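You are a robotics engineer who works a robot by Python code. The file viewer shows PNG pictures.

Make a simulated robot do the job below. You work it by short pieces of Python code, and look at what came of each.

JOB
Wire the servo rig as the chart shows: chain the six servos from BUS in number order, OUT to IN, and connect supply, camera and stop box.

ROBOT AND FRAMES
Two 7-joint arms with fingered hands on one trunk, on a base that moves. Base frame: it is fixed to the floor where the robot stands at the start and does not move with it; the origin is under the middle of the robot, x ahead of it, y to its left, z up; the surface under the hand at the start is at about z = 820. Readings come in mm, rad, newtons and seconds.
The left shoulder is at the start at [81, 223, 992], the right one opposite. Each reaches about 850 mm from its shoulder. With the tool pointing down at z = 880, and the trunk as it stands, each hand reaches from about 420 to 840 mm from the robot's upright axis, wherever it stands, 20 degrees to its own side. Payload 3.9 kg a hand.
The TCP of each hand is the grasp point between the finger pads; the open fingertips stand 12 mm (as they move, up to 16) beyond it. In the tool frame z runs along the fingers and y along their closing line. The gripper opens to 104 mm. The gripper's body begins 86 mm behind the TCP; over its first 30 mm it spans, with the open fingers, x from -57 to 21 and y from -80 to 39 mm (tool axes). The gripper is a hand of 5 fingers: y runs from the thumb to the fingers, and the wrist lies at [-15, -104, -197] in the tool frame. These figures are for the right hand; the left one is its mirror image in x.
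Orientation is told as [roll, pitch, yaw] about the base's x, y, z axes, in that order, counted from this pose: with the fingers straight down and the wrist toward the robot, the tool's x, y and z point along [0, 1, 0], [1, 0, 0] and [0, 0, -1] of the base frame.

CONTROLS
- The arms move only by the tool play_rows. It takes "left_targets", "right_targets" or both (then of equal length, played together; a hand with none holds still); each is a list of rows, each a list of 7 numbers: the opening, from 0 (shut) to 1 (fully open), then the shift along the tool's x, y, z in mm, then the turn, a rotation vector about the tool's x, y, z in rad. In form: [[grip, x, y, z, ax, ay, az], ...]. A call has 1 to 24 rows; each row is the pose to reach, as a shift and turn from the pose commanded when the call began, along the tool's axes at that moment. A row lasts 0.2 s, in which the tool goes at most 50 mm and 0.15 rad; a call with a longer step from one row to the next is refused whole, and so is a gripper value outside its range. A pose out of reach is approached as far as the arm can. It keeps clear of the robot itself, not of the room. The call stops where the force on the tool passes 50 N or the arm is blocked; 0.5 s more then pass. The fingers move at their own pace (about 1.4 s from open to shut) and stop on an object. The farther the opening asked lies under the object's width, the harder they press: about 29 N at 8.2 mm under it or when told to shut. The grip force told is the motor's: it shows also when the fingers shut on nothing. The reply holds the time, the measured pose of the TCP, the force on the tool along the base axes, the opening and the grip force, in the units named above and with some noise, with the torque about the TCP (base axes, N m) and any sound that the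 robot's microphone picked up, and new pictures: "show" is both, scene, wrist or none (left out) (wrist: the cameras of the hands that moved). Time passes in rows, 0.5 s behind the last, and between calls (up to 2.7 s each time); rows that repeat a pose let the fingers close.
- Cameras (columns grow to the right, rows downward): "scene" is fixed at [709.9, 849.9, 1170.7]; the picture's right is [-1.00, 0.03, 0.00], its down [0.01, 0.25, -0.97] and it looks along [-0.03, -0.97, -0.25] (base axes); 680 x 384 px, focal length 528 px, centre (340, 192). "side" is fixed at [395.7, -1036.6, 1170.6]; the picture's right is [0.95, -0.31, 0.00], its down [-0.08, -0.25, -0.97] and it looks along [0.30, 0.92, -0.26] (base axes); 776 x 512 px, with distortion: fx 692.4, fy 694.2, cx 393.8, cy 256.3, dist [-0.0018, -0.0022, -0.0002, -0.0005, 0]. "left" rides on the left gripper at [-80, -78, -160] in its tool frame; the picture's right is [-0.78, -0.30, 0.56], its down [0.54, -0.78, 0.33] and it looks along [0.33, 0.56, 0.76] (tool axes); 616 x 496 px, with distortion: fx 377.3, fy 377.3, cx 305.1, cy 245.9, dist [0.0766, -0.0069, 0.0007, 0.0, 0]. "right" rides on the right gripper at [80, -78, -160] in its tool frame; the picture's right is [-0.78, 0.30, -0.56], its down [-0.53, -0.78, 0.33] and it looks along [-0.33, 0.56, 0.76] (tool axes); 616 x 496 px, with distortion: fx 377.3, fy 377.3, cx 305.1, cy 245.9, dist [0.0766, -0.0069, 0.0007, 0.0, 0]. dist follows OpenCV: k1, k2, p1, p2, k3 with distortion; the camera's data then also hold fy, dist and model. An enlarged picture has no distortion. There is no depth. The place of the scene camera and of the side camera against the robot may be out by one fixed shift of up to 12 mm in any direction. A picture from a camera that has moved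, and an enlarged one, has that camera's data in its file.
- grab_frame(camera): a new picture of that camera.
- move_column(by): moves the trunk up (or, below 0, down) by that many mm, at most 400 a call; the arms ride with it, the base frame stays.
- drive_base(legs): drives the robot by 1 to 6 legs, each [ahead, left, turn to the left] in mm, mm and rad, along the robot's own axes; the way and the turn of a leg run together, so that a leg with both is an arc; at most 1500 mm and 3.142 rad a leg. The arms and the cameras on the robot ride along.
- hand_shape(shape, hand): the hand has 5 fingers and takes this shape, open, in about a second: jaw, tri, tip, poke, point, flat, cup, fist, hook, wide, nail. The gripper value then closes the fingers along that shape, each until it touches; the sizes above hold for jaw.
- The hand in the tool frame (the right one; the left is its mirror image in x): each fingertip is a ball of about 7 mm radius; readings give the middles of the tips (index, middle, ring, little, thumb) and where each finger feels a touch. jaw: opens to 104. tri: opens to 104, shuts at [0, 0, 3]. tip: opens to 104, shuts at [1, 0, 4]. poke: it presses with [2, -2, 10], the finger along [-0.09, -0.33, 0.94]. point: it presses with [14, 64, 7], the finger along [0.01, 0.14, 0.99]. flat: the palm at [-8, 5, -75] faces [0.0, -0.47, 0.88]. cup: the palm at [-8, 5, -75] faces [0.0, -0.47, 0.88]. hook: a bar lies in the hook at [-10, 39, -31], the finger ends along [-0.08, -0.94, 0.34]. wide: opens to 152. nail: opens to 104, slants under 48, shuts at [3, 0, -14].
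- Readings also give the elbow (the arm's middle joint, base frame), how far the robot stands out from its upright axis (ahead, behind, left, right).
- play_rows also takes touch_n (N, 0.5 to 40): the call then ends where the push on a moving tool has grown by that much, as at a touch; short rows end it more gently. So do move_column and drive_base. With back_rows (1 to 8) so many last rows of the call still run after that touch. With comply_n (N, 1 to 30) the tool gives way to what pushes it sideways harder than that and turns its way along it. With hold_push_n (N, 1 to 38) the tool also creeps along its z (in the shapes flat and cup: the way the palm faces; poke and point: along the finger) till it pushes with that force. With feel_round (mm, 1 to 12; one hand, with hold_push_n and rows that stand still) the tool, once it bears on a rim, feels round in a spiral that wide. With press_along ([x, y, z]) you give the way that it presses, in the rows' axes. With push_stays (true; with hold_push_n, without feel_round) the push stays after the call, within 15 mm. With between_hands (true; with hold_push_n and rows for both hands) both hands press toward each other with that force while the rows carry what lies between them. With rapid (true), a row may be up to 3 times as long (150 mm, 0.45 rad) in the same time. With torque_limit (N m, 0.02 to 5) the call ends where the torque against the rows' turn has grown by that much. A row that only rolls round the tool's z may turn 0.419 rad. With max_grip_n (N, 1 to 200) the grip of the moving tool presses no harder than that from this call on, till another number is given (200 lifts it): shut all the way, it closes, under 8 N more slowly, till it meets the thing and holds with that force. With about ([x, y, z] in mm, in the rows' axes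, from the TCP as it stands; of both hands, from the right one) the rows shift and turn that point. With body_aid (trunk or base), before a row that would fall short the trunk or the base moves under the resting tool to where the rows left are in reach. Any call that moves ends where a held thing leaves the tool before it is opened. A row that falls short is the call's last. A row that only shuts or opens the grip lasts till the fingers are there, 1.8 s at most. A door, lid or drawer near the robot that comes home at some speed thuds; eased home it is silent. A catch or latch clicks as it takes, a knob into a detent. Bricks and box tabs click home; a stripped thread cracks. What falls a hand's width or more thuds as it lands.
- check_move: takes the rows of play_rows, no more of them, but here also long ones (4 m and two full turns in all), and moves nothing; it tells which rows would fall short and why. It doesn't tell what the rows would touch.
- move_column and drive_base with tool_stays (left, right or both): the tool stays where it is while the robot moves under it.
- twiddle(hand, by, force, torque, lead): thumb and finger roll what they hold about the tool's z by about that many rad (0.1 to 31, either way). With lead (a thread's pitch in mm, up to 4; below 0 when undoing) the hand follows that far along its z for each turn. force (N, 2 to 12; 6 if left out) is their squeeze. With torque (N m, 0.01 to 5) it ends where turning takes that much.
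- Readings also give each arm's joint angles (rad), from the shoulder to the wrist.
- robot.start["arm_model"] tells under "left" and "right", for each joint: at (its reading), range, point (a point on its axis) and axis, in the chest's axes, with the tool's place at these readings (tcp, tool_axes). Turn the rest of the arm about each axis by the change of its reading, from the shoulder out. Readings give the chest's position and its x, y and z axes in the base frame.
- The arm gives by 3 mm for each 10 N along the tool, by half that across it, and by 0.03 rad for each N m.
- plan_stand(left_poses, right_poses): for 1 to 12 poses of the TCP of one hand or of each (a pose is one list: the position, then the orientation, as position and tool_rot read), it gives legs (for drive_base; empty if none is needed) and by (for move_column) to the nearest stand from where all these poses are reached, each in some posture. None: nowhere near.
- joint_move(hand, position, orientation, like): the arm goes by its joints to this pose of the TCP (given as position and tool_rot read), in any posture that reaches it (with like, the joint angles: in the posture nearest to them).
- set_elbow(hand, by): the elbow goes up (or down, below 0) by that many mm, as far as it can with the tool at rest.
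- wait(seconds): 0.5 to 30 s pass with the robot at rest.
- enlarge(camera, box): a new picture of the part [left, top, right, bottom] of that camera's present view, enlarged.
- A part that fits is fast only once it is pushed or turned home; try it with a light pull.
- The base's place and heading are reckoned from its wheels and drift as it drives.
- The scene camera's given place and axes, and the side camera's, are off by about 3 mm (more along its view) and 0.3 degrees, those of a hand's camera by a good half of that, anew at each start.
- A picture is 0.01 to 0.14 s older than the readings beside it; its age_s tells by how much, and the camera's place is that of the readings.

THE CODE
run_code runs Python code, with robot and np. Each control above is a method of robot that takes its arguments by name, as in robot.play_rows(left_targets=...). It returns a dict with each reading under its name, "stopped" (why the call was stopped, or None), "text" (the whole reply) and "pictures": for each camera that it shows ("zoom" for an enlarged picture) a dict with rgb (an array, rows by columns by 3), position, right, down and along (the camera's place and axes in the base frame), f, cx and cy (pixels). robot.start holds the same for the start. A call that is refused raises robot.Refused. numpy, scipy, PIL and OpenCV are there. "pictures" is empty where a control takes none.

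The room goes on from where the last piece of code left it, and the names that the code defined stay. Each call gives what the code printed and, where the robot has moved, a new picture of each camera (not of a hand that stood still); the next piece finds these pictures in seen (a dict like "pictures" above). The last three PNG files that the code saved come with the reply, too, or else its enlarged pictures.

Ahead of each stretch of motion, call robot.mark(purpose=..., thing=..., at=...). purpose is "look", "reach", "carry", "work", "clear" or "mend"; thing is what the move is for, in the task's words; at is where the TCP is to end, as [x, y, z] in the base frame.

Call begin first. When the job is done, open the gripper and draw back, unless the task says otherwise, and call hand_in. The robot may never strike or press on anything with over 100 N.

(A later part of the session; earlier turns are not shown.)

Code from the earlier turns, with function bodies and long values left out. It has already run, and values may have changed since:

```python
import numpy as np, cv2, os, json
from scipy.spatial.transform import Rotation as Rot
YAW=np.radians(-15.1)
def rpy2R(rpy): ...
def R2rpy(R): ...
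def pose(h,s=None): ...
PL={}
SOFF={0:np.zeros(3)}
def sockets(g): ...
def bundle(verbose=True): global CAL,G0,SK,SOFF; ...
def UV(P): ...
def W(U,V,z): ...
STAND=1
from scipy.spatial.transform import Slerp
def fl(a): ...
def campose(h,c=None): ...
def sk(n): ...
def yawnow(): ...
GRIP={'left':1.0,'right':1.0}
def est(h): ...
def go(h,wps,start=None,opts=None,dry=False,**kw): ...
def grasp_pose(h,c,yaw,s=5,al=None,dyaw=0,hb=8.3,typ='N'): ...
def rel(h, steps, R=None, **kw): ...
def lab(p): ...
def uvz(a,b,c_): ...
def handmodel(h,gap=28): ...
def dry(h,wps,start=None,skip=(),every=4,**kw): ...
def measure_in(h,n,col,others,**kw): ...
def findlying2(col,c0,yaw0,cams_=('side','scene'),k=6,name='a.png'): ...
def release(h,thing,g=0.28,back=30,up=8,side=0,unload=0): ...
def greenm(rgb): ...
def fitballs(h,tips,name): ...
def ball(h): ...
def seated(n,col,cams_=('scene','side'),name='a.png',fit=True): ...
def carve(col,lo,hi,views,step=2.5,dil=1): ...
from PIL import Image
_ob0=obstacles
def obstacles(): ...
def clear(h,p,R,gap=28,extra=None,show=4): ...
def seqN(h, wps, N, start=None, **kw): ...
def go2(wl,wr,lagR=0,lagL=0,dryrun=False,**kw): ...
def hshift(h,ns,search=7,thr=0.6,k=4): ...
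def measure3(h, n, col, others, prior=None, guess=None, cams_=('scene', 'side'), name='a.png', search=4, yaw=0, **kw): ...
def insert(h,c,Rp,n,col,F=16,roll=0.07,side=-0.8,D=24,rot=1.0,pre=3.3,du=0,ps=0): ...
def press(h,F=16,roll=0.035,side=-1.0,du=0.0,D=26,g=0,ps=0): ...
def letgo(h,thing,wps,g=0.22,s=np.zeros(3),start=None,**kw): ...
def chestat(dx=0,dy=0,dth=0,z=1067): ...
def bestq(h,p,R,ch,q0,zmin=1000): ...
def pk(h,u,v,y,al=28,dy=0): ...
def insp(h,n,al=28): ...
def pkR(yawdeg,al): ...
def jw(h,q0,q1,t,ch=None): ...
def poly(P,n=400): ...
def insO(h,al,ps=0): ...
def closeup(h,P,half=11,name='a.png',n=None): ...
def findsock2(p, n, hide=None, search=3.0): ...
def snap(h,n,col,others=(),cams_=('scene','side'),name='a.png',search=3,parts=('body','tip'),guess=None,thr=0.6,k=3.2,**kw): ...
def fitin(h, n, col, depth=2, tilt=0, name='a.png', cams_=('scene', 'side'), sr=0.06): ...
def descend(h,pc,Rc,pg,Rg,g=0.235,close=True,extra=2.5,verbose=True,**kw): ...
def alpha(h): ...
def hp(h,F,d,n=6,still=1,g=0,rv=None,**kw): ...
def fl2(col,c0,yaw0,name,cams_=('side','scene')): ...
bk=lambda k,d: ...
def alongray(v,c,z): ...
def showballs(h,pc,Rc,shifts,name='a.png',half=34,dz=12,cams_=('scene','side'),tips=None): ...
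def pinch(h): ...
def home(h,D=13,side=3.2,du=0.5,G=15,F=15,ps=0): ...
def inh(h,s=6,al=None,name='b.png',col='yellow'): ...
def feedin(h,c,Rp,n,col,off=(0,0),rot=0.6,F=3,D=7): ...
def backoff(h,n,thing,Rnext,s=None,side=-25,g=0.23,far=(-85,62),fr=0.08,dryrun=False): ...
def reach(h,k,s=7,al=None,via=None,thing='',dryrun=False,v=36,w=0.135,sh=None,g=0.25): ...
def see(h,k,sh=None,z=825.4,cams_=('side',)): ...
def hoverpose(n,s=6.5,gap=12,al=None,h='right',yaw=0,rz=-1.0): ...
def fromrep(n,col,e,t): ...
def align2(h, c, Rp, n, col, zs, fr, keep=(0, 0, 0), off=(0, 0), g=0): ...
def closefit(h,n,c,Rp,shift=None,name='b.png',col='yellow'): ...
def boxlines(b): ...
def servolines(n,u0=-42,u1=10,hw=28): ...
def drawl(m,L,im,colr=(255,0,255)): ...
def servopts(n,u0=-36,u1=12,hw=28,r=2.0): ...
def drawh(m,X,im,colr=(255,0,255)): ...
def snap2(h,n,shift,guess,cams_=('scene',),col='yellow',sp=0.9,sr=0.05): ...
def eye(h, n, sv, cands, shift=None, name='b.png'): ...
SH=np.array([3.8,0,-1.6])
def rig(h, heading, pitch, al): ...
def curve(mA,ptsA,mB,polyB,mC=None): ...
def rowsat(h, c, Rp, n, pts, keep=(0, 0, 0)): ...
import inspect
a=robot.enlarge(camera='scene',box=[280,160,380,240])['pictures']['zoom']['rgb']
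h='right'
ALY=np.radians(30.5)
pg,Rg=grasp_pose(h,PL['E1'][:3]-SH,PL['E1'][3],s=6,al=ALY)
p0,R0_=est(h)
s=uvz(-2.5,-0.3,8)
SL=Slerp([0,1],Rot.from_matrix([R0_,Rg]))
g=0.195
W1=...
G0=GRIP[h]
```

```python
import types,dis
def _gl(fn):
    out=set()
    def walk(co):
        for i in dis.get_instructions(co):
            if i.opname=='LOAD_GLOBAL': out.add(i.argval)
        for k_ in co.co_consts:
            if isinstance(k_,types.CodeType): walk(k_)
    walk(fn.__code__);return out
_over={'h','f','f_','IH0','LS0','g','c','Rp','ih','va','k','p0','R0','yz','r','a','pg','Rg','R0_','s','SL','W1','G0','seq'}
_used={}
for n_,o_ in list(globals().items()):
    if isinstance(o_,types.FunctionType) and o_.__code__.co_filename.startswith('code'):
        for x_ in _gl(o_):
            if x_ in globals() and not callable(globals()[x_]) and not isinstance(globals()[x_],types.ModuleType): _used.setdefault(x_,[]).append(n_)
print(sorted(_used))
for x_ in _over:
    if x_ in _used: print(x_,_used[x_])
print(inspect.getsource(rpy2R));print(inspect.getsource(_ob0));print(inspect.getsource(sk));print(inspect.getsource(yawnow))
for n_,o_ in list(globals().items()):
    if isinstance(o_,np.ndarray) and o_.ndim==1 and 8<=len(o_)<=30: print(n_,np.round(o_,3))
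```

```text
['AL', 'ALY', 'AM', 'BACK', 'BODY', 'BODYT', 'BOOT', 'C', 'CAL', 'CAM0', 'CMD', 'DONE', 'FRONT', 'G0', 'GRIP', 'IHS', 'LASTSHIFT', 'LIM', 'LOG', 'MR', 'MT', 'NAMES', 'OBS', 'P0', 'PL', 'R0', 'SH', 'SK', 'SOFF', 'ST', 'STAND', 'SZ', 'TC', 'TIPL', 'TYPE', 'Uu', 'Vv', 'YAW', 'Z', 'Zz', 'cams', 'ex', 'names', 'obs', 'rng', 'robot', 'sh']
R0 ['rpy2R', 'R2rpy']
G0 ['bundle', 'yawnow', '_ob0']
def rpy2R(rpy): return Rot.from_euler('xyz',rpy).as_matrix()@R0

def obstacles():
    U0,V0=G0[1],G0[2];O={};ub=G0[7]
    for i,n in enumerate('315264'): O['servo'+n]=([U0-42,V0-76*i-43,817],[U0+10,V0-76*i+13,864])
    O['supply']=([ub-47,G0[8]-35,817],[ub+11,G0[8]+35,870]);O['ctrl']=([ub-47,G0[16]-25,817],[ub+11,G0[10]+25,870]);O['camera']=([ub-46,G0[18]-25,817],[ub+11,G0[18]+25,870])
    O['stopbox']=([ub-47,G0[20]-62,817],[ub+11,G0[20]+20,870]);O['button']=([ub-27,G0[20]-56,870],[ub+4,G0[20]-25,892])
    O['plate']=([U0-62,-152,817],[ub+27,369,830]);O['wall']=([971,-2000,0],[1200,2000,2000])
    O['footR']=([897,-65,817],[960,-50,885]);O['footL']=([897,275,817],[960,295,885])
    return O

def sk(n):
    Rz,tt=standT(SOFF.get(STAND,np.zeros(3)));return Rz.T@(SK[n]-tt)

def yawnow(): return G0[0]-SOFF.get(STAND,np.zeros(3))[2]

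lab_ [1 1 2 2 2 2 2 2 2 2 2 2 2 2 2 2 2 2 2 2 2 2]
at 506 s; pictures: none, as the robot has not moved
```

```python
R0=np.array([[0,1,0],[1,0,0],[0,0,-1.]])
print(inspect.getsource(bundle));print(SOFF,STAND,np.degrees(YAW))
for n_ in SK: print(n_,np.round(SK[n_],2),np.round(UV(SK[n_]),2),np.round(UV(sk(n_)),2))
d_=SK['I3']-SK['O4'];print(np.degrees(np.arctan2(-d_[0],d_[1])))
print(pose('right')[1],campose('right')[1])
for n_,o_ in list(globals().items()):
    if isinstance(o_,(np.ndarray,list)) and 15<=len(o_)<=80 and np.ndim(o_[0])==0 and isinstance(o_[0],float): print(n_,len(o_),np.round(o_[:4],3))
    if hasattr(o_,'x') and hasattr(o_,'cost'): print('res',n_,np.round(o_.x,3))
```

```text
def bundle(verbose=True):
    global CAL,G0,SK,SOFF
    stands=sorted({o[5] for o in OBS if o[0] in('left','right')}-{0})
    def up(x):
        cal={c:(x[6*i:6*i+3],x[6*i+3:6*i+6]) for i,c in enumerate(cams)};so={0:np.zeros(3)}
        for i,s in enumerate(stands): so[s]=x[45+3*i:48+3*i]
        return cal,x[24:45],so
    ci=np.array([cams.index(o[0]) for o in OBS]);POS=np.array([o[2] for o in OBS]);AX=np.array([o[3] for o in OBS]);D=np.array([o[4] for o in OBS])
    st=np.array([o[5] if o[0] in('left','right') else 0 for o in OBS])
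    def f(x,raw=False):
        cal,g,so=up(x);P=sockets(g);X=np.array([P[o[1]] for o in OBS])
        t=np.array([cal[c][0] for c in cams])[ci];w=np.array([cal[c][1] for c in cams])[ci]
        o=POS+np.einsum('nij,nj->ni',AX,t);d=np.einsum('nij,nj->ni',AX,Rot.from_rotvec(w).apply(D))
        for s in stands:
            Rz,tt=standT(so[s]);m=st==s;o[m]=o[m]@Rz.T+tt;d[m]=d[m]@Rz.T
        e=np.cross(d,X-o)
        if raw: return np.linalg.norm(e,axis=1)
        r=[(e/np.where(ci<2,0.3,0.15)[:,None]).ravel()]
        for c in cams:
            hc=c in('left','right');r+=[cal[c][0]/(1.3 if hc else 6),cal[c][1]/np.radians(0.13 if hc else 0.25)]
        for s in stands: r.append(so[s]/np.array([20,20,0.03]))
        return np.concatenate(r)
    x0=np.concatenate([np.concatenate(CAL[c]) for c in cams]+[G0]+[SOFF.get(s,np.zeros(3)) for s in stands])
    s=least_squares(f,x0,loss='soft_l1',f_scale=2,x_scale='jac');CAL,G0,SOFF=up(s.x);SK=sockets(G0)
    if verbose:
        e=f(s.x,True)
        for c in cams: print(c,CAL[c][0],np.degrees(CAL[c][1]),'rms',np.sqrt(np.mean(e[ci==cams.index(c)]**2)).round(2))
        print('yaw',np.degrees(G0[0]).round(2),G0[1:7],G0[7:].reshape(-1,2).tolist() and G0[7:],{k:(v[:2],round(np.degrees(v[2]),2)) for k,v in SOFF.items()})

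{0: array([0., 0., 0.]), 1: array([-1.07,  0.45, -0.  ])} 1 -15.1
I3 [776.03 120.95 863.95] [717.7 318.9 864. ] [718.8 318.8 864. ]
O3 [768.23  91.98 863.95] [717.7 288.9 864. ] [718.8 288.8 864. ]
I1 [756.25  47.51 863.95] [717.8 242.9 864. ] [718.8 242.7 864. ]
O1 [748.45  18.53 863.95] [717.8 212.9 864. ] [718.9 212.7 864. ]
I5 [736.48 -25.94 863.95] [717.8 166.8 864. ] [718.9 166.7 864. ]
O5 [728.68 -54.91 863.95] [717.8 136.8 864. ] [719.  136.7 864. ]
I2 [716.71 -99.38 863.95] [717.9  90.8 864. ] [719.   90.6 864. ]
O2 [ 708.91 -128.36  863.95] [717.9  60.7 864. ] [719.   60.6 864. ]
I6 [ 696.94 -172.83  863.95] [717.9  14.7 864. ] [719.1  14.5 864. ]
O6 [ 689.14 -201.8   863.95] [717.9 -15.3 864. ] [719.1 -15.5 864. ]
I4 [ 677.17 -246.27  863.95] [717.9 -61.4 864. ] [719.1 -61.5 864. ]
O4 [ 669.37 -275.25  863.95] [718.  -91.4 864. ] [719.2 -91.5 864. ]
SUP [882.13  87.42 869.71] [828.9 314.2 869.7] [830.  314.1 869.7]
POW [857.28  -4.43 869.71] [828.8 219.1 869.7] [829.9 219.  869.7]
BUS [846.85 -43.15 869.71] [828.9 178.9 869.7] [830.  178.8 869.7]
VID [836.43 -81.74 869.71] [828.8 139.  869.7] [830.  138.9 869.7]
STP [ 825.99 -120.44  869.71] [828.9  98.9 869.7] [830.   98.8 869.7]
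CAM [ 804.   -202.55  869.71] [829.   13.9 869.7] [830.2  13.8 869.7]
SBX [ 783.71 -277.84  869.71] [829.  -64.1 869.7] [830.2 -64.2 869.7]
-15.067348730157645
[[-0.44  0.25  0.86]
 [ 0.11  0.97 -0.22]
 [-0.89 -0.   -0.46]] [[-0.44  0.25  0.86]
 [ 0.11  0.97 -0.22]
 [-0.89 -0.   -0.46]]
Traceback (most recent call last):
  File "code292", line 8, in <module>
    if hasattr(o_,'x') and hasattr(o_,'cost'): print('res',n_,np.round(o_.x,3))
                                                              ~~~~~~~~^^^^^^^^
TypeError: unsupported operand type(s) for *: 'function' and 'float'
at 506 s; pictures: none, as the robot has not moved
```

```python
from scipy.optimize import least_squares
_x0=np.array([np.radians(-15.067),717.7,318.9,864,30,76,869.7,828.9,314.2,828.9,219.1,828.9,178.9,828.9,139,828.9,98.9,829,13.9,829,-64.1])
_s=least_squares(lambda x:np.concatenate([sockets(x)[n_]-SK[n_] for n_ in SK]),_x0,x_scale='jac');G0=_s.x;print(_s.cost,np.round(G0,3),np.degrees(yawnow()))
GRIP['right']=0.0
```

```text
6.421958857223213e-26 [ -0.26 717.91 318.52  76.06  30.01 863.95 869.71 829.08 313.73 828.96 218.58 828.95 178.47 828.92 138.5  828.91  98.42 829.01  13.41 829.   -64.55] -15.044302877789026
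at 506 s; pictures: none, as the robot has not moved
```

```python
h='right'
pg,Rg=grasp_pose(h,PL['E1'][:3]-SH,PL['E1'][3],s=6,al=ALY)
p0,R0_=est(h);s_=uvz(-2.5,-0.3,8);SL=Slerp([0,1],Rot.from_matrix([R0_,Rg]))
print(UV(p0),UV(pg),np.degrees(Rot.from_matrix(Rg@R0_.T).magnitude()))
g_=0.195
WP=[(p0+s_+uvz(-15,0,9),R0_,g_+0.01),(p0+s_+uvz(-50,-4,32),R0_,g_+0.02),(p0+s_+uvz(-92,-35,55),SL(0.14).as_matrix(),0.26),(W(578,-80,940),SL(0.6).as_matrix(),0.26),(pg+uvz(0,3,62),SL(0.96).as_matrix(),0.25),(pg+uvz(0,0,26),Rg,0.25)]
GRIP[h]=g_
seq=dry(h,WP,start=(p0+s_,R0_),v=30,w=0.13,every=2);GRIP[h]=0.0
```

```text
[711.   57.1 884.4] [ 552.9 -170.1  832.1] 93.40454718663578
18 rows; every row is in reach
0 [ 692. -128.  897.] [ 1.63  0.59 -1.69  1.99  0.24 -0.96  0.19] m 0.53 el [ 435. -479. 1041.] err 0.0 0.0
2 [ 651. -122.  923.] [ 1.68  0.6  -1.67  2.14  0.31 -1.09  0.2 ] m 0.38 el [ 434. -482. 1056.] err 0.0 0.0
4 [ 604. -140.  945.] [ 1.8   0.7  -1.6   2.25  0.69 -1.09  0.16] m 0.27 el [ 416. -509. 1089.] err 0.0 0.0
6 [ 580. -168.  945.] [ 1.87  0.82 -1.56  2.22  1.09 -1.    0.02] m 0.29 el [ 389. -539. 1104.] err 0.0 0.0
8 [ 559. -197.  943.] [ 1.9   0.92 -1.54  2.15  1.49 -0.98 -0.19] m 0.37 el [ 364. -561. 1106.] err 0.0 0.0
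10 [ 539. -227.  936.] [ 1.87  0.99 -1.52  2.04  1.82 -1.06 -0.38] m 0.47 el [ 347. -576. 1098.] err 0.0 0.0
12 [ 519. -259.  922.] [ 1.81  1.04 -1.52  1.93  2.07 -1.18 -0.53] m 0.58 el [ 335. -586. 1085.] err 0.0 0.0
14 [ 499. -291.  903.] [ 1.73  1.07 -1.54  1.8   2.25 -1.32 -0.64] m 0.61 el [ 327. -592. 1070.] err 0.0 0.0
16 [ 490. -308.  867.] [ 1.64  1.06 -1.58  1.7   2.33 -1.38 -0.73] m 0.54 el [ 330. -590. 1053.] err 0.0 0.0
17 [ 489. -308.  858.] [ 1.62  1.05 -1.59  1.68  2.33 -1.38 -0.74] m 0.53 el [ 331. -588. 1050.] err 0.0 0.0
clear [('plugI2', 3.4, 0, [1, 17, 6]), ('plugI6', 9.2, 0, [1, -20, 0]), ('servo2', 21.6, 0, [1, 17, 6]), ('servo6', 23.4, 0, [1, -17, 5]), ('plugO5', 43.7, 0, [2, 24, -9]), ('table', 44.8, 17, [-28, 24, -32])]
at 506 s; pictures: scene, side
```

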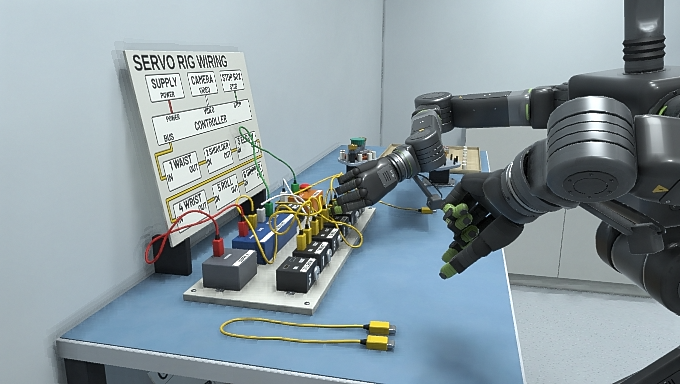

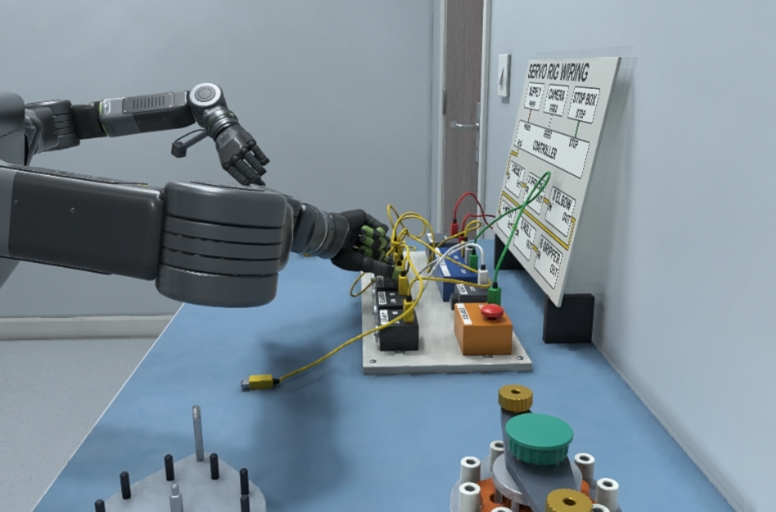

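```python
r=backoff('right','O2','yellow plug in servo 2 OUT',Rg,s=uvz(-2.5,-0.3,8),side=-32,g=0.195,far=(-90,56),fr=0.13)
if not r['stopped']:
    r=reach('right','E1',s=6,via=[(W(578,-80,940),0.55)],thing='yellow plug for servo 3 IN',al=ALY)
    c2,yw2,pc,Rc=see('right','E1')
```

```text
t 508.5 pos [606.1, -139.8, 943.0] rot [-0.876, 0.015, 1.329] F [-0.4, 0.4, 0.0] T [0.01, -0.02, -0.02] w 27.3 gf 0.0
  q [1.824, 0.681, -1.607, 2.253, 0.682, -1.108, 0.18] elbow [420.4, -506.6, 1090.0] tips [-0.5, 19.3, 4.3] [0.1, -21.1, 2.6]
  > right joints allow a turn about the tool's z of: [2.443, -3.84]
t 511.9 pos [490.9, -307.1, 858.7] rot [0.531, 0.004, 1.431] F [-0.4, 0.2, -0.4] T [0.0, -0.03, 0.0] w 27.5 gf 0.1
  q [1.578, 1.047, -1.527, 1.689, 2.3, -1.388, -0.714] elbow [334.5, -591.7, 1043.6] tips [-0.5, 19.3, 4.3] [0.1, -21.1, 2.6]
  > right joints allow a turn about the tool's z of: [3.84, -2.094]
plug [ 479.81 -306.92  824.21] [ 543.2 -171.3  824.2] yaw 171.5 (0.05, [135])
shift [ 3.86  0.52 -1.53] yaw diff -0.37664106324166813
at 512 s; pictures: scene, right, side, a.png, b.png
```

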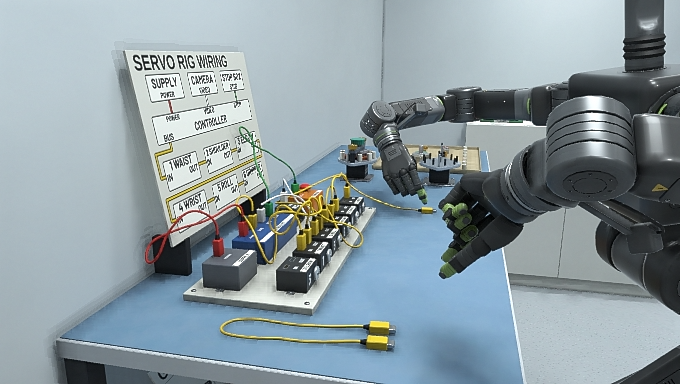

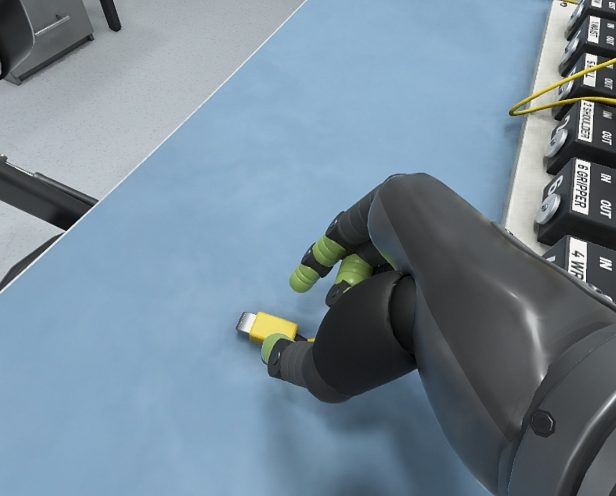

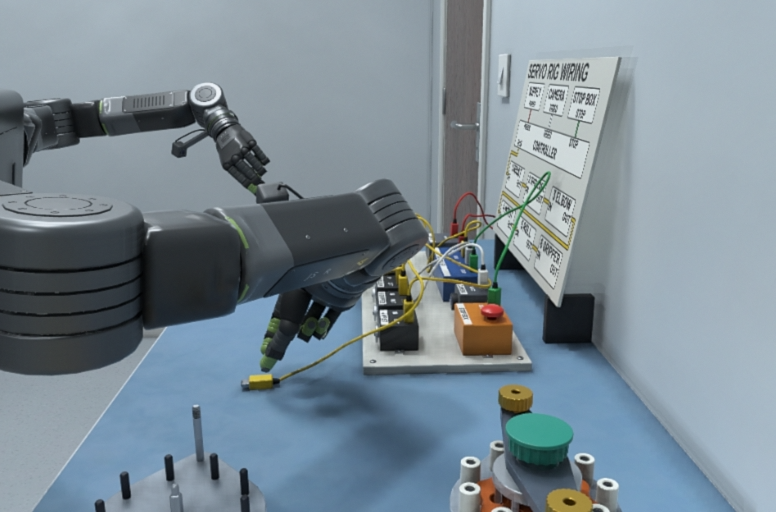

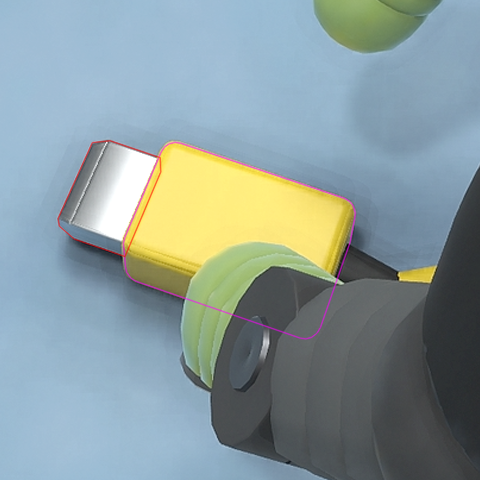

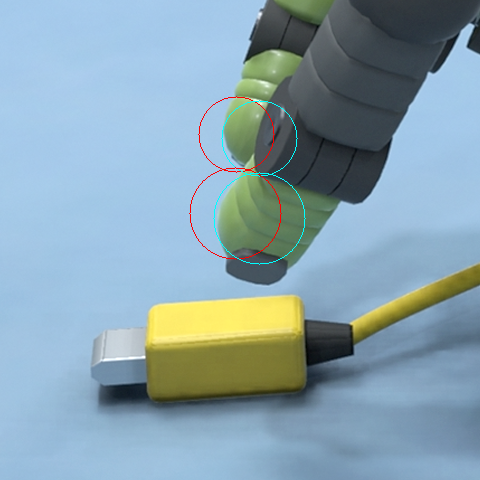

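```python
pg2,Rg2=grasp_pose(h,c2,yw2,s=6,al=ALY)
r=descend(h,pc,Rc,pg2,Rg2,g=0.23,max_grip_n=12)
inh(h,s=6,al=ALY)
a_=robot.enlarge(camera='side',box=[220,260,480,420])['pictures']['zoom']['rgb'];Image.fromarray(a_).save('a.png')
```

```text
t 515.8 pos [488.2, -309.7, 832.3] rot [0.532, 0.004, 1.423] F [-0.4, 0.3, 0.7] T [-0.02, 0.02, -0.01] w 13.0 gf 11.9
  q [1.581, 1.056, -1.59, 1.691, 2.302, -1.339, -0.757] elbow [331.5, -594.1, 1036.7] tips [2.3, 11.0, 3.4] [0.0, -14.3, 2.9]
  > right_touch: [[2.5, 7.3, 4.3], -, -, -, [0.9, -9.0, 2.5]]
  > right joints allow a turn about the tool's z of: [3.84, -2.094]
  > a touch in row 8; it went on from row 12
in hand [ 3.59 -0.49 12.07] [ 4.23 10.57 -2.  ] (0.03, [116])
pinch s,w,n 5.5 0.1 4.3 alpha 29.3
at 516 s; pictures: scene, right, side, b.png, a.png
```

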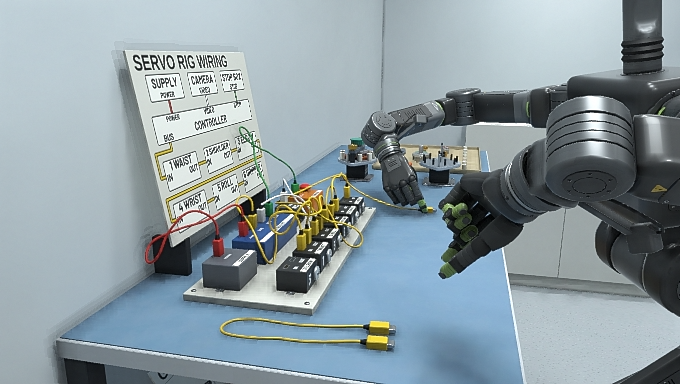

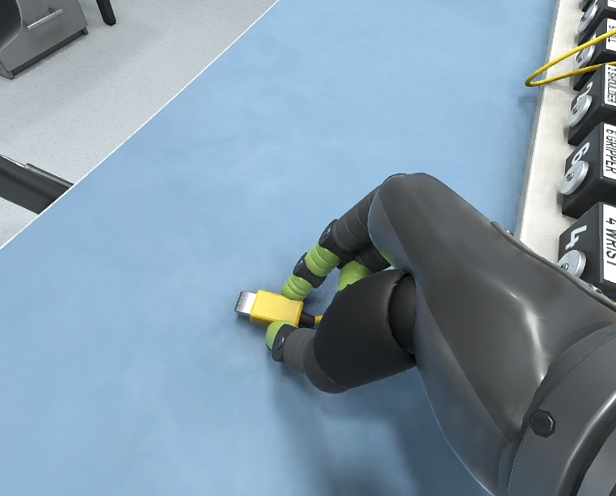

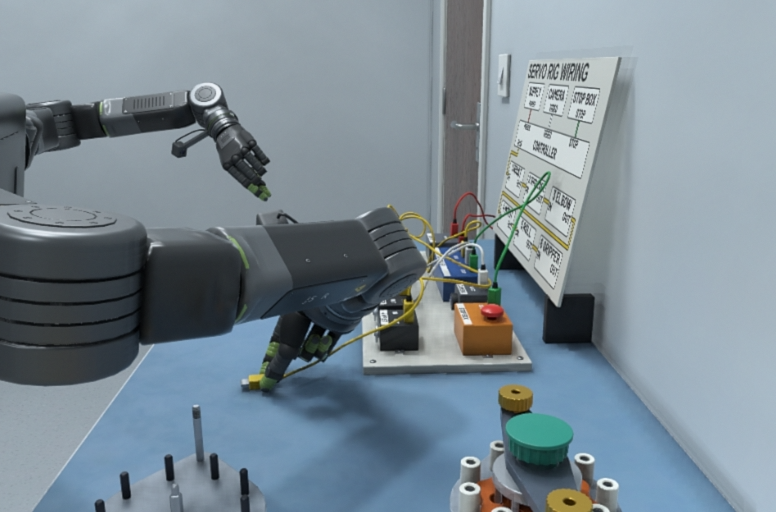

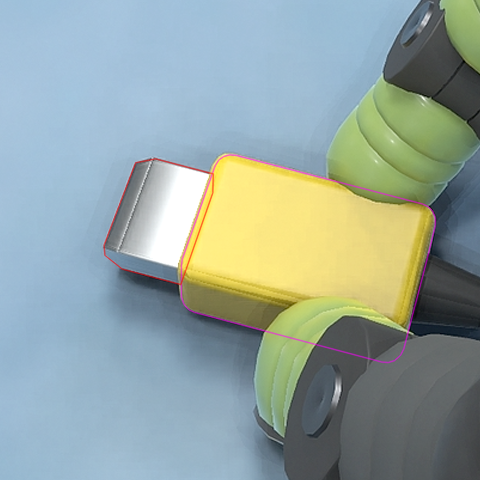

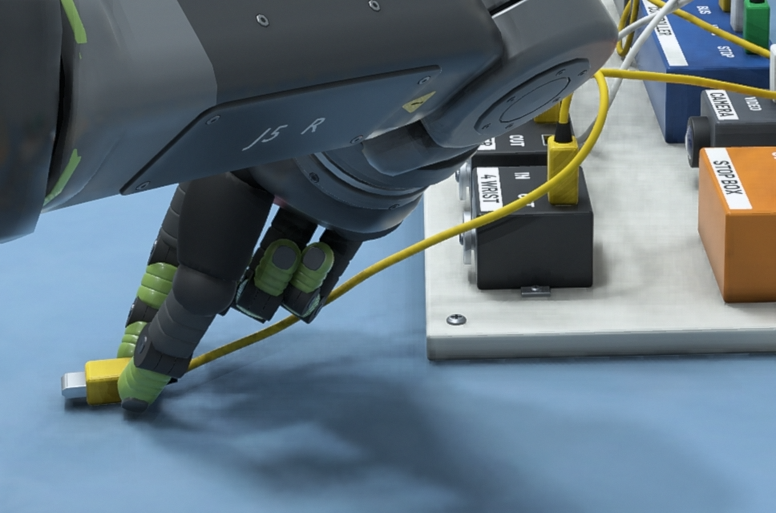

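```python
p0,R0_=est(h);AI=np.radians(29.3)
pi_,Ri=hoverpose('I3',s=5.8,gap=14,al=AI,h=h);print(UV(pi_),R2rpy(Ri))
WA=[(p0+uvz(2,1,30),R0_,0),(W(572,-158,930),rig(h,186,8,ALY),0),(W(610,-110,1005),rig(h,184,28,ALY),0),(W(645,-30,1022),rig(h,182,52,ALY),0)]
WB=[(W(690,110,1025),rig(h,180,78,ALY),0),(W(716,255,1015),Ri,0),(pi_+uvz(3,-3,62),Ri,0),(pi_,Ri,0)]
seq=dry(h,WA+WB,v=33,w=0.13,every=2)
# clearance between the hands at the end
SR=handmodel('right',14);SLf=handmodel('left',28);pl,Rl=est('left')
for q_ in (seq[-1],seq[-5],seq[-8]):
    XR=q_[0]+SR[:,:3]@q_[1].T;XL=pl+SLf[:,:3]@Rl.T
    print((np.linalg.norm(XR[:,None]-XL[None],axis=2)-SR[:,3][:,None]-SLf[:,3][None]).min())
```

```text
[708.8 316.6 911.9] [-1.06 -0.02  1.31]
24 rows; every row is in reach
0 [ 489. -309.  843.] [ 1.59  1.05 -1.58  1.68  2.31 -1.36 -0.75] m 0.55 el [ 332. -590. 1042.] err 0.0 0.0
2 [ 501. -305.  897.] [ 1.7   1.06 -1.54  1.71  2.32 -1.4  -0.67] m 0.55 el [ 332. -591. 1062.] err 0.0 0.0
4 [ 527. -290.  954.] [ 1.83  1.02 -1.48  1.73  2.25 -1.38 -0.6 ] m 0.61 el [ 340. -585. 1087.] err 0.0 0.0
6 [ 561. -262.  999.] [ 1.94  0.95 -1.45  1.76  2.11 -1.3  -0.53] m 0.71 el [ 354. -571. 1112.] err 0.0 0.0
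8 [ 595. -222. 1016.] [ 2.    0.87 -1.46  1.83  1.88 -1.15 -0.43] m 0.69 el [ 371. -552. 1130.] err 0.0 0.0
10 [ 632. -171. 1022.] [ 2.04  0.73 -1.53  1.86  1.58 -1.02 -0.28] m 0.65 el [ 398. -519. 1147.] err 0.0 0.0
12 [ 667. -116. 1024.] [ 2.05  0.56 -1.59  1.82  1.28 -0.96 -0.11] m 0.69 el [ 427. -471. 1159.] err 0.0 0.0
14 [ 700.  -60. 1023.] [ 2.03  0.37 -1.64  1.72  1.02 -0.94  0.02] m 0.77 el [ 452. -415. 1160.] err 0.0 0.0
16 [ 729.   -1. 1020.] [ 2.    0.18 -1.67  1.54  0.84 -0.93  0.08] m 0.58 el [ 468. -354. 1153.] err 0.0 0.0
18 [ 755.   58. 1012.] [ 1.95 -0.02 -1.7   1.32  0.72 -0.88  0.1 ] m 0.38 el [ 473. -289. 1138.] err 0.0 0.0
20 [767. 110. 975.] [ 1.87 -0.2  -1.74  1.08  0.66 -0.82  0.11] m 0.2 el [ 468. -231. 1109.] err 0.0 0.0
22 [767. 120. 922.] [ 1.77 -0.25 -1.79  1.02  0.55 -0.79  0.19] m 0.15 el [ 467. -216. 1077.] err 0.0 0.0
23 [767. 121. 912.] [ 1.76 -0.25 -1.8   1.02  0.53 -0.79  0.21] m 0.15 el [ 467. -215. 1071.] err 0.0 0.0
clear [('table', 29.3, 0, [-28, 24, -32]), ('servo3', 35.8, 23, [1, -14, 5]), ('plugI1', 39.8, 23, [0, -25, -16]), ('plate', 44.4, 0, [-44, 14, -42]), ('servo4', 51.6, 0, [-42, 22, -85]), ('servo1', 56.0, 23, [1, -17, 0])]
134.30013665451833
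161.3273356102751
226.92209784283347
at 516 s; pictures: scene, side
```

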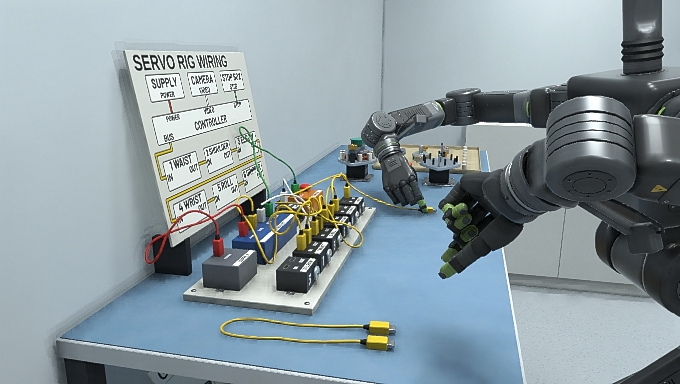

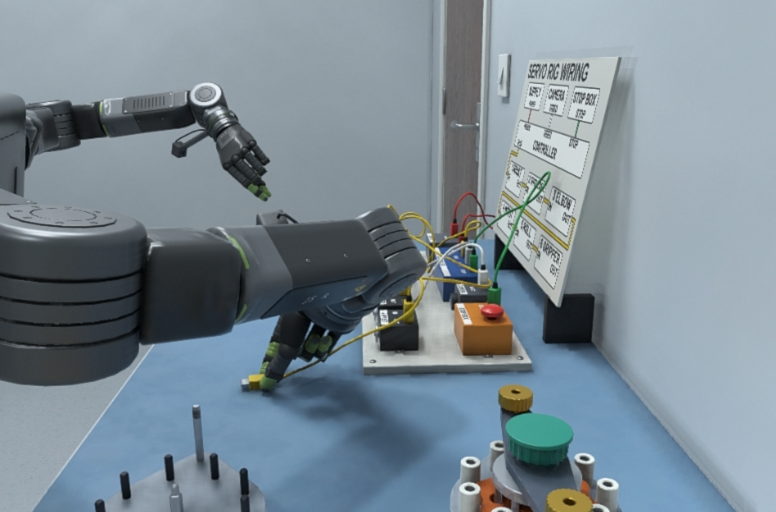

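```python
robot.mark(purpose='carry',thing='yellow plug to servo 3 IN',at=fl(pi_))
r=go(h,WA,v=33,w=0.13)
a_=robot.enlarge(camera='side',box=[280,110,560,360])['pictures']['zoom']['rgb'];Image.fromarray(a_).save('a.png')
a_=robot.enlarge(camera='scene',box=[250,100,430,260])['pictures']['zoom']['rgb'];Image.fromarray(a_).save('b.png')
```

```text
t 519.4 pos [616.6, -199.2, 1022.9] rot [-0.368, -0.006, 1.341] F [-0.6, 0.4, 0.4] T [0.02, 0.04, 0.0] w 13.0 gf 11.8
  q [2.03, 0.813, -1.468, 1.862, 1.721, -1.091, -0.347] elbow [382.9, -539.3, 1135.4] tips [1.0, 12.3, 3.7] [3.0, -12.7, 2.7]
  > right_touch: [[1.2, 8.2, 5.0], -, -, -, [2.1, -7.7, 2.9]]
  > right joints allow a turn about the tool's z of: [3.491, -2.793]
at 519 s; pictures: scene, right, side, a.png, b.png
```

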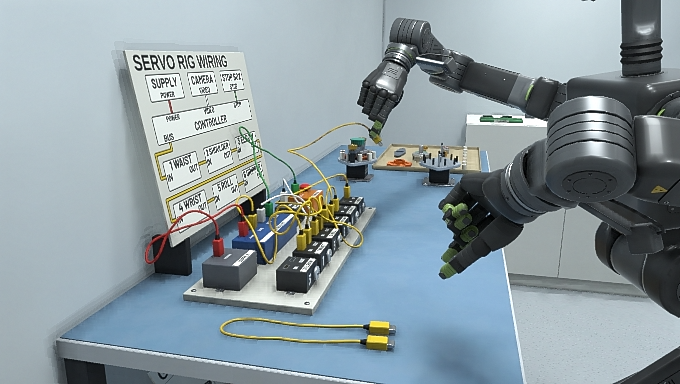

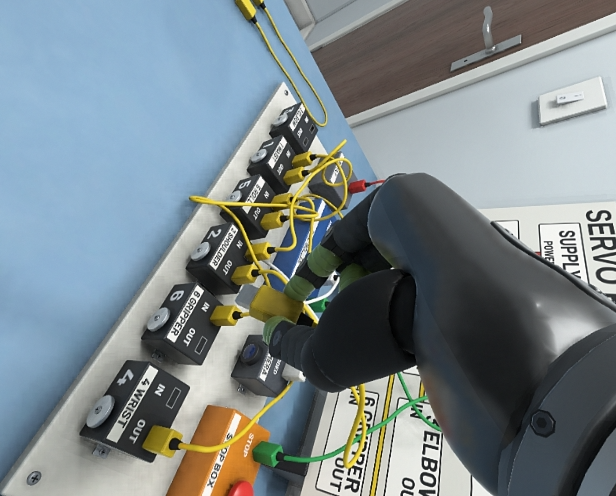

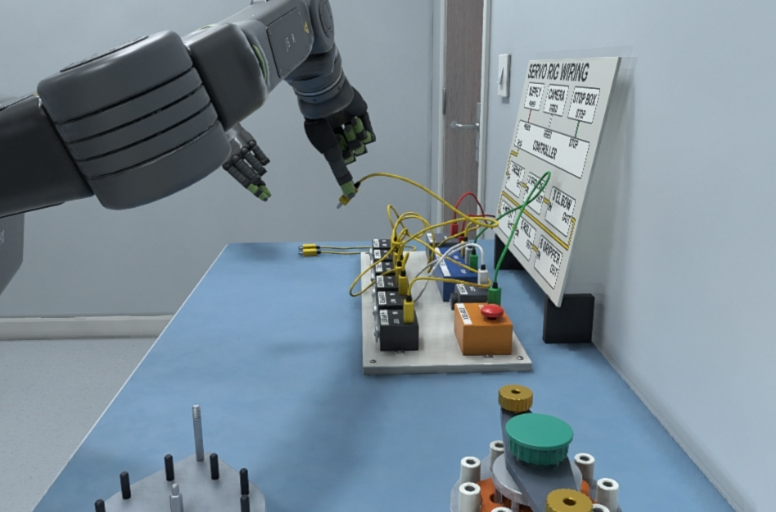

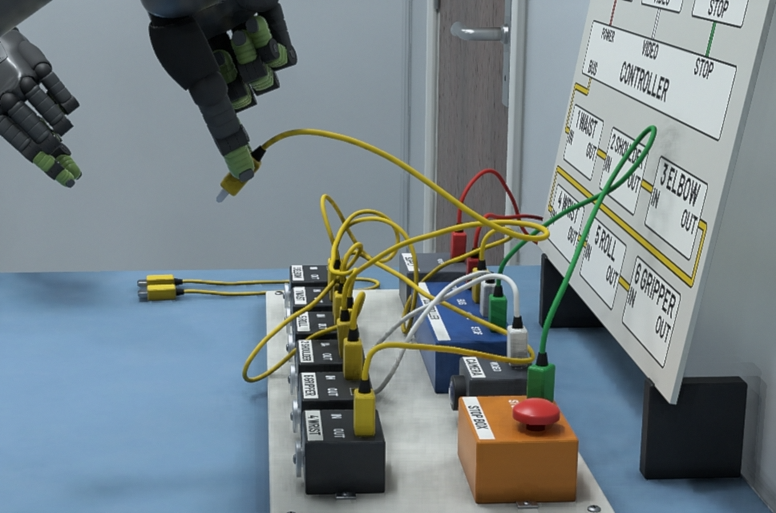

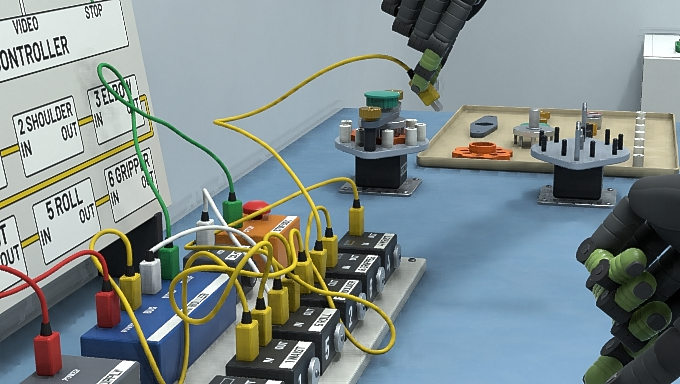

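```python
WB=[(W(662,110,1022),rig(h,180,76,ALY),0),(W(698,255,1012),Ri,0),(pi_+uvz(0,-3,62),Ri,0),(pi_,Ri,0)]
r=go(h,WB,v=33,w=0.13)
inh(h,s=5.5,al=AI)
c,Rp,ih,va=snap(h,'I3','yellow',['O3'],thr=0.55,cams_=('scene',),sp=1.0,sr=0.03)
```

```text
t 523.3 pos [768.6, 121.8, 911.0] rot [-1.063, -0.018, 1.313] F [-0.6, -0.3, -0.2] T [0.0, -0.02, 0.0] w 13.0 gf 11.5
  q [1.648, -0.23, -1.62, 1.035, 0.417, -0.846, 0.07] elbow [468.8, -222.7, 1042.1] tips [1.0, 12.3, 3.7] [0.1, -12.4, 3.2]
  > right_touch: [[0.9, 8.1, 4.2], -, -, -, [0.1, -8.4, 2.9]]
  > right joints allow a turn about the tool's z of: [0.873, -0.524]
in hand [ 2.55  0.39 12.86] [ 2.71 10.88 -0.18] (0.03, [114])
pinch s,w,n 5.0 0.7 5.5 alpha 29.1
anchor {'I3': (0.89, [0.1, -0.0, 1.3]), 'O3': (0.81, [0.2, -0.2, 1.3])} shift [ 0.9   1.31 -1.76] fit (0.08, [112, 94])
tip - socket (u,v,z) [-2.12  1.67 15.37] tilt about (u,v,z) deg [-0.15 -0.48  0.64]
in hand [ 3.12 -0.37 11.27] [ 0.36 10.34 -1.25] pinch s,n 4.7 3.8
at 523 s; pictures: scene, right, side, b.png, a.png
```

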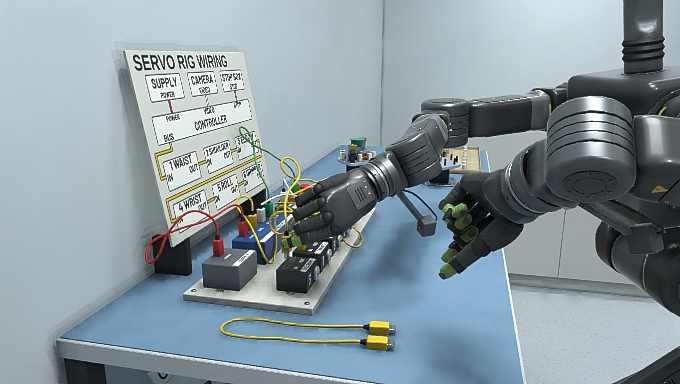

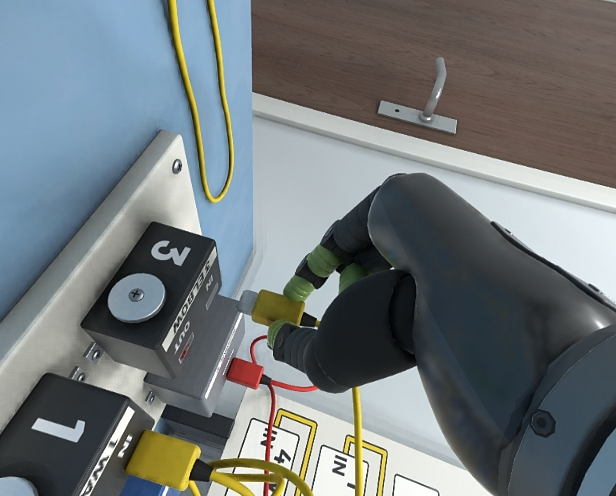

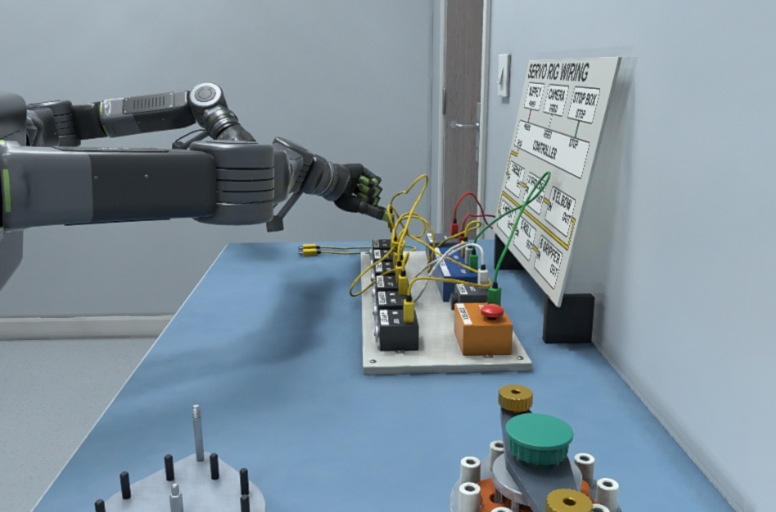

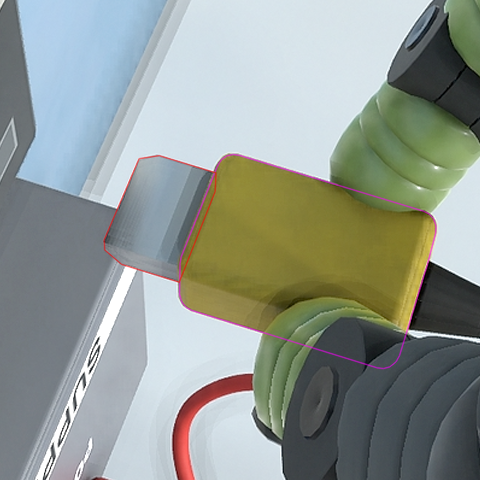

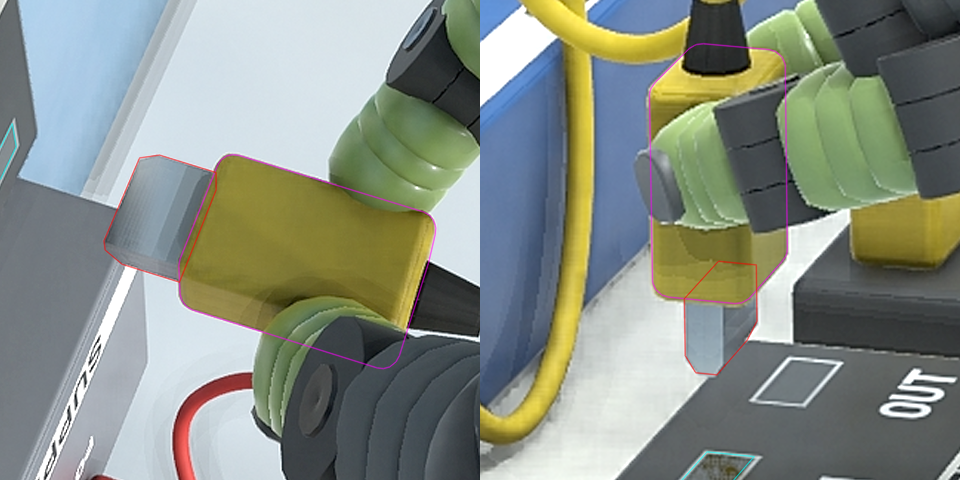

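```python
r=rel(h,align2(h,c,Rp,'I3','yellow',[11,8,4.6,2.4],[0.45,0.85],keep=(0,0,0),off=(0.5,-0.2)))
c,Rp,ih,va=snap(h,'I3','yellow',['O3'],thr=0.55,cams_=('scene',),sp=1.0,sr=0.03)
closefit(h,'I3',c,Rp)
```

```text
t 524.6 pos [769.6, 118.6, 898.8] rot [-1.051, -0.021, 1.293] F [-0.2, 0.5, -0.4] T [0.02, 0.01, 0.02] w 11.6 gf 12.1
  q [1.623, -0.234, -1.623, 1.016, 0.396, -0.841, 0.089] elbow [468.9, -223.7, 1032.0] tips [2.0, 12.4, 3.2] [0.1, -12.4, 3.2]
  > right_touch: [[2.4, 8.7, 4.0], -, -, -, [0.4, -8.2, 2.5]]
  > right joints allow a turn about the tool's z of: [0.873, -0.524]
anchor {'I3': (0.71, [-0.1, 0.3, 0.6]), 'O3': (0.81, [-0.0, 0.2, 0.6])} shift [ 0.8   1.62 -1.79] fit (0.06, [106, 91])
tip - socket (u,v,z) [ 0.97 -1.79  1.59] tilt about (u,v,z) deg [-3.52  0.64 -0.18]
in hand [ 3.61  0.09 11.88] [ 2.24 10.95 -4.25] pinch s,n 5.4 4.2
at 525 s; pictures: scene, right, side, a.png, b.png
```

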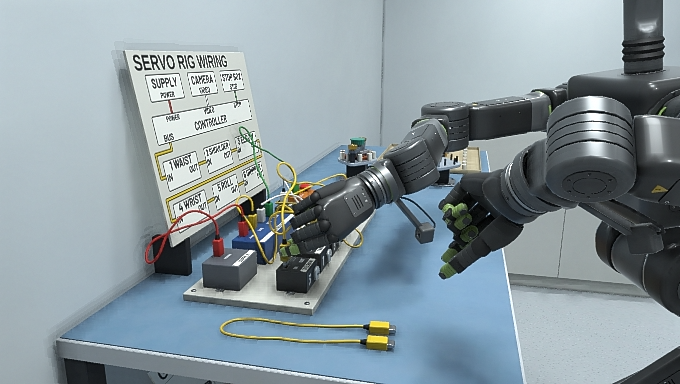

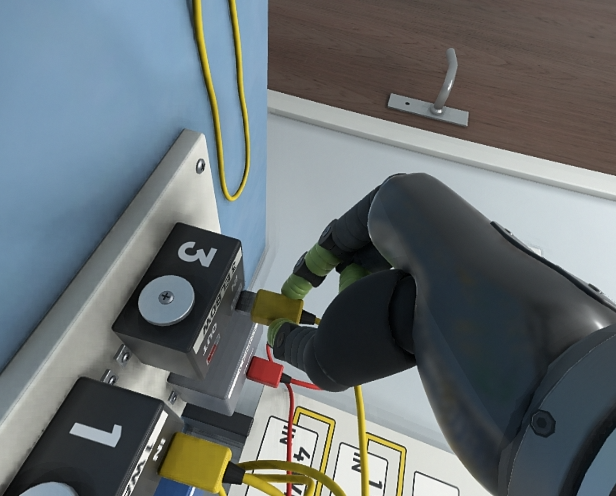

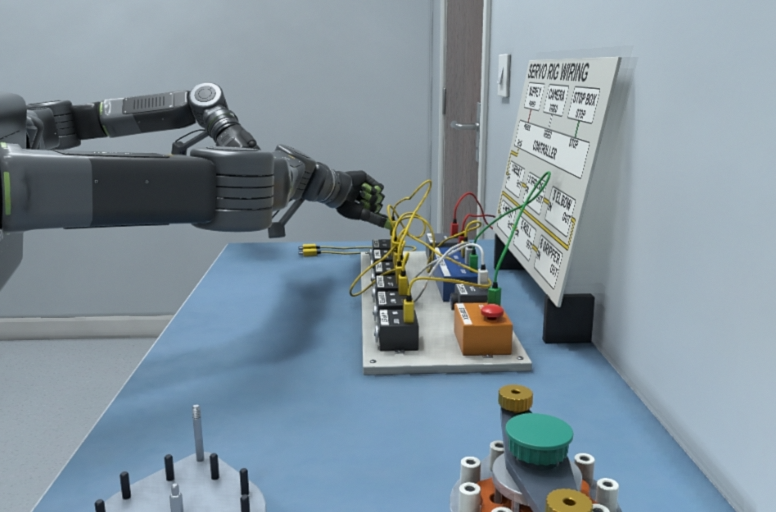

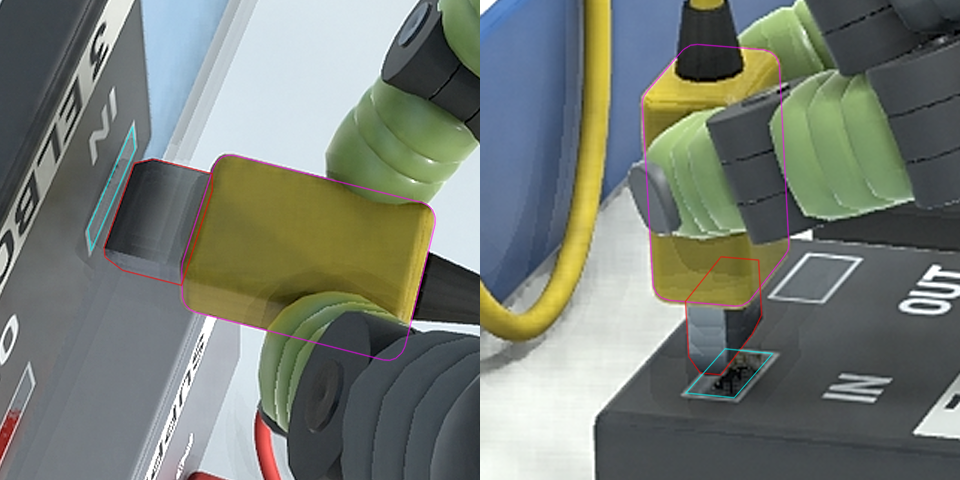

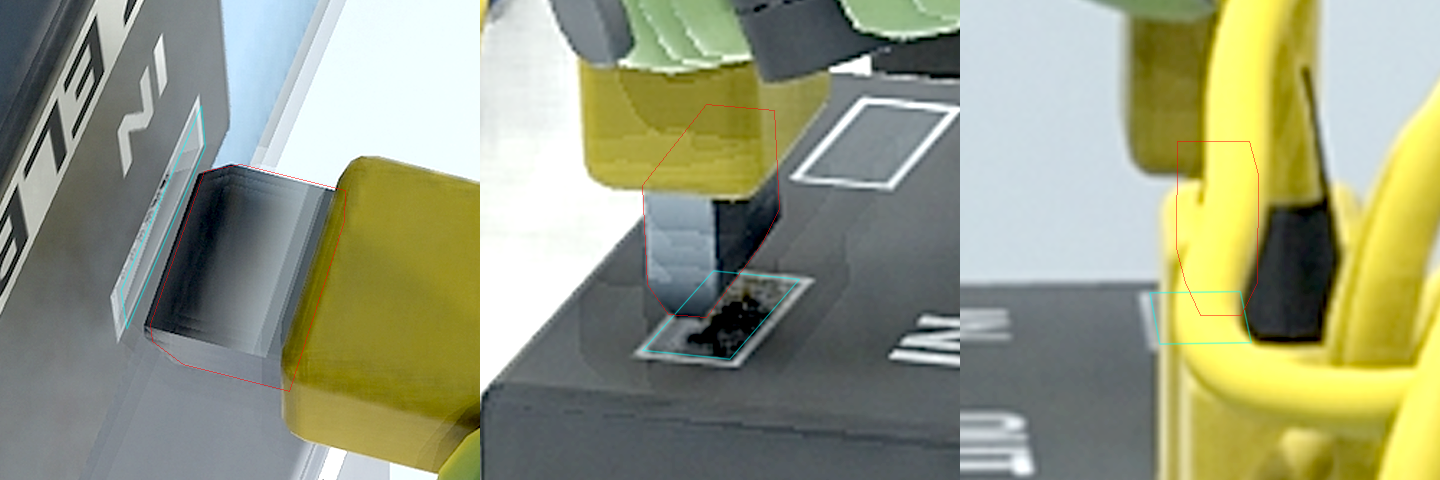

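```python
dep=feedin(h,c,Rp,'I3','yellow',off=(0.5,-0.1),rot=0.7)
c,Rp,ih,va=snap(h,'I3','yellow',['O3'],thr=0.55,cams_=('scene',),sp=1.0,sr=0.03,parts=('body',))
closefit(h,'I3',c,Rp)
```

```text
STOPPED: stopped in row 8 (right hand): the force on the tool changed by as much as was asked; the commanded pose now lies on the row's line, as far along as the tool got
t 526.7 pos [769.1, 118.2, 895.8] rot [-1.061, -0.065, 1.293] F [-0.2, -0.6, 1.9] T [-0.03, -0.02, 0.01] w 11.7 gf 12.2
  q [1.597, -0.215, -1.618, 1.045, 0.318, -0.833, 0.154] elbow [469.3, -228.2, 1025.2] tips [0.8, 11.9, 4.1] [0.7, -12.8, 3.3]
  > right_touch: [[1.5, 8.4, 3.7], -, -, -, [1.1, -8.3, 3.6]]
  > right joints allow a turn about the tool's z of: [0.873, -0.698]
  > stopped in row 8 (right hand): the force on the tool changed by as much as was asked; the commanded pose now lies on the row's line, as far along as the tool got
moved uvz [-0.8 -0.8 -2.3] depth about 0.7
anchor {'I3': (0.42, [0.4, -1.2, -0.4]), 'O3': (0.72, [-0.1, 0.2, -1.0])} shift [ 0.7   1.68 -3.12] fit (0.01, [59, 58])
tip - socket (u,v,z) [ 0.94  1.64 -0.97] tilt about (u,v,z) deg [ 5.67 -0.48 -2.65]
in hand [ 3.11  0.69 12.38] [ 0.48 10.22  2.66] pinch s,n 5.3 4.8
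at 527 s; pictures: scene, side, a.png, b.png
```

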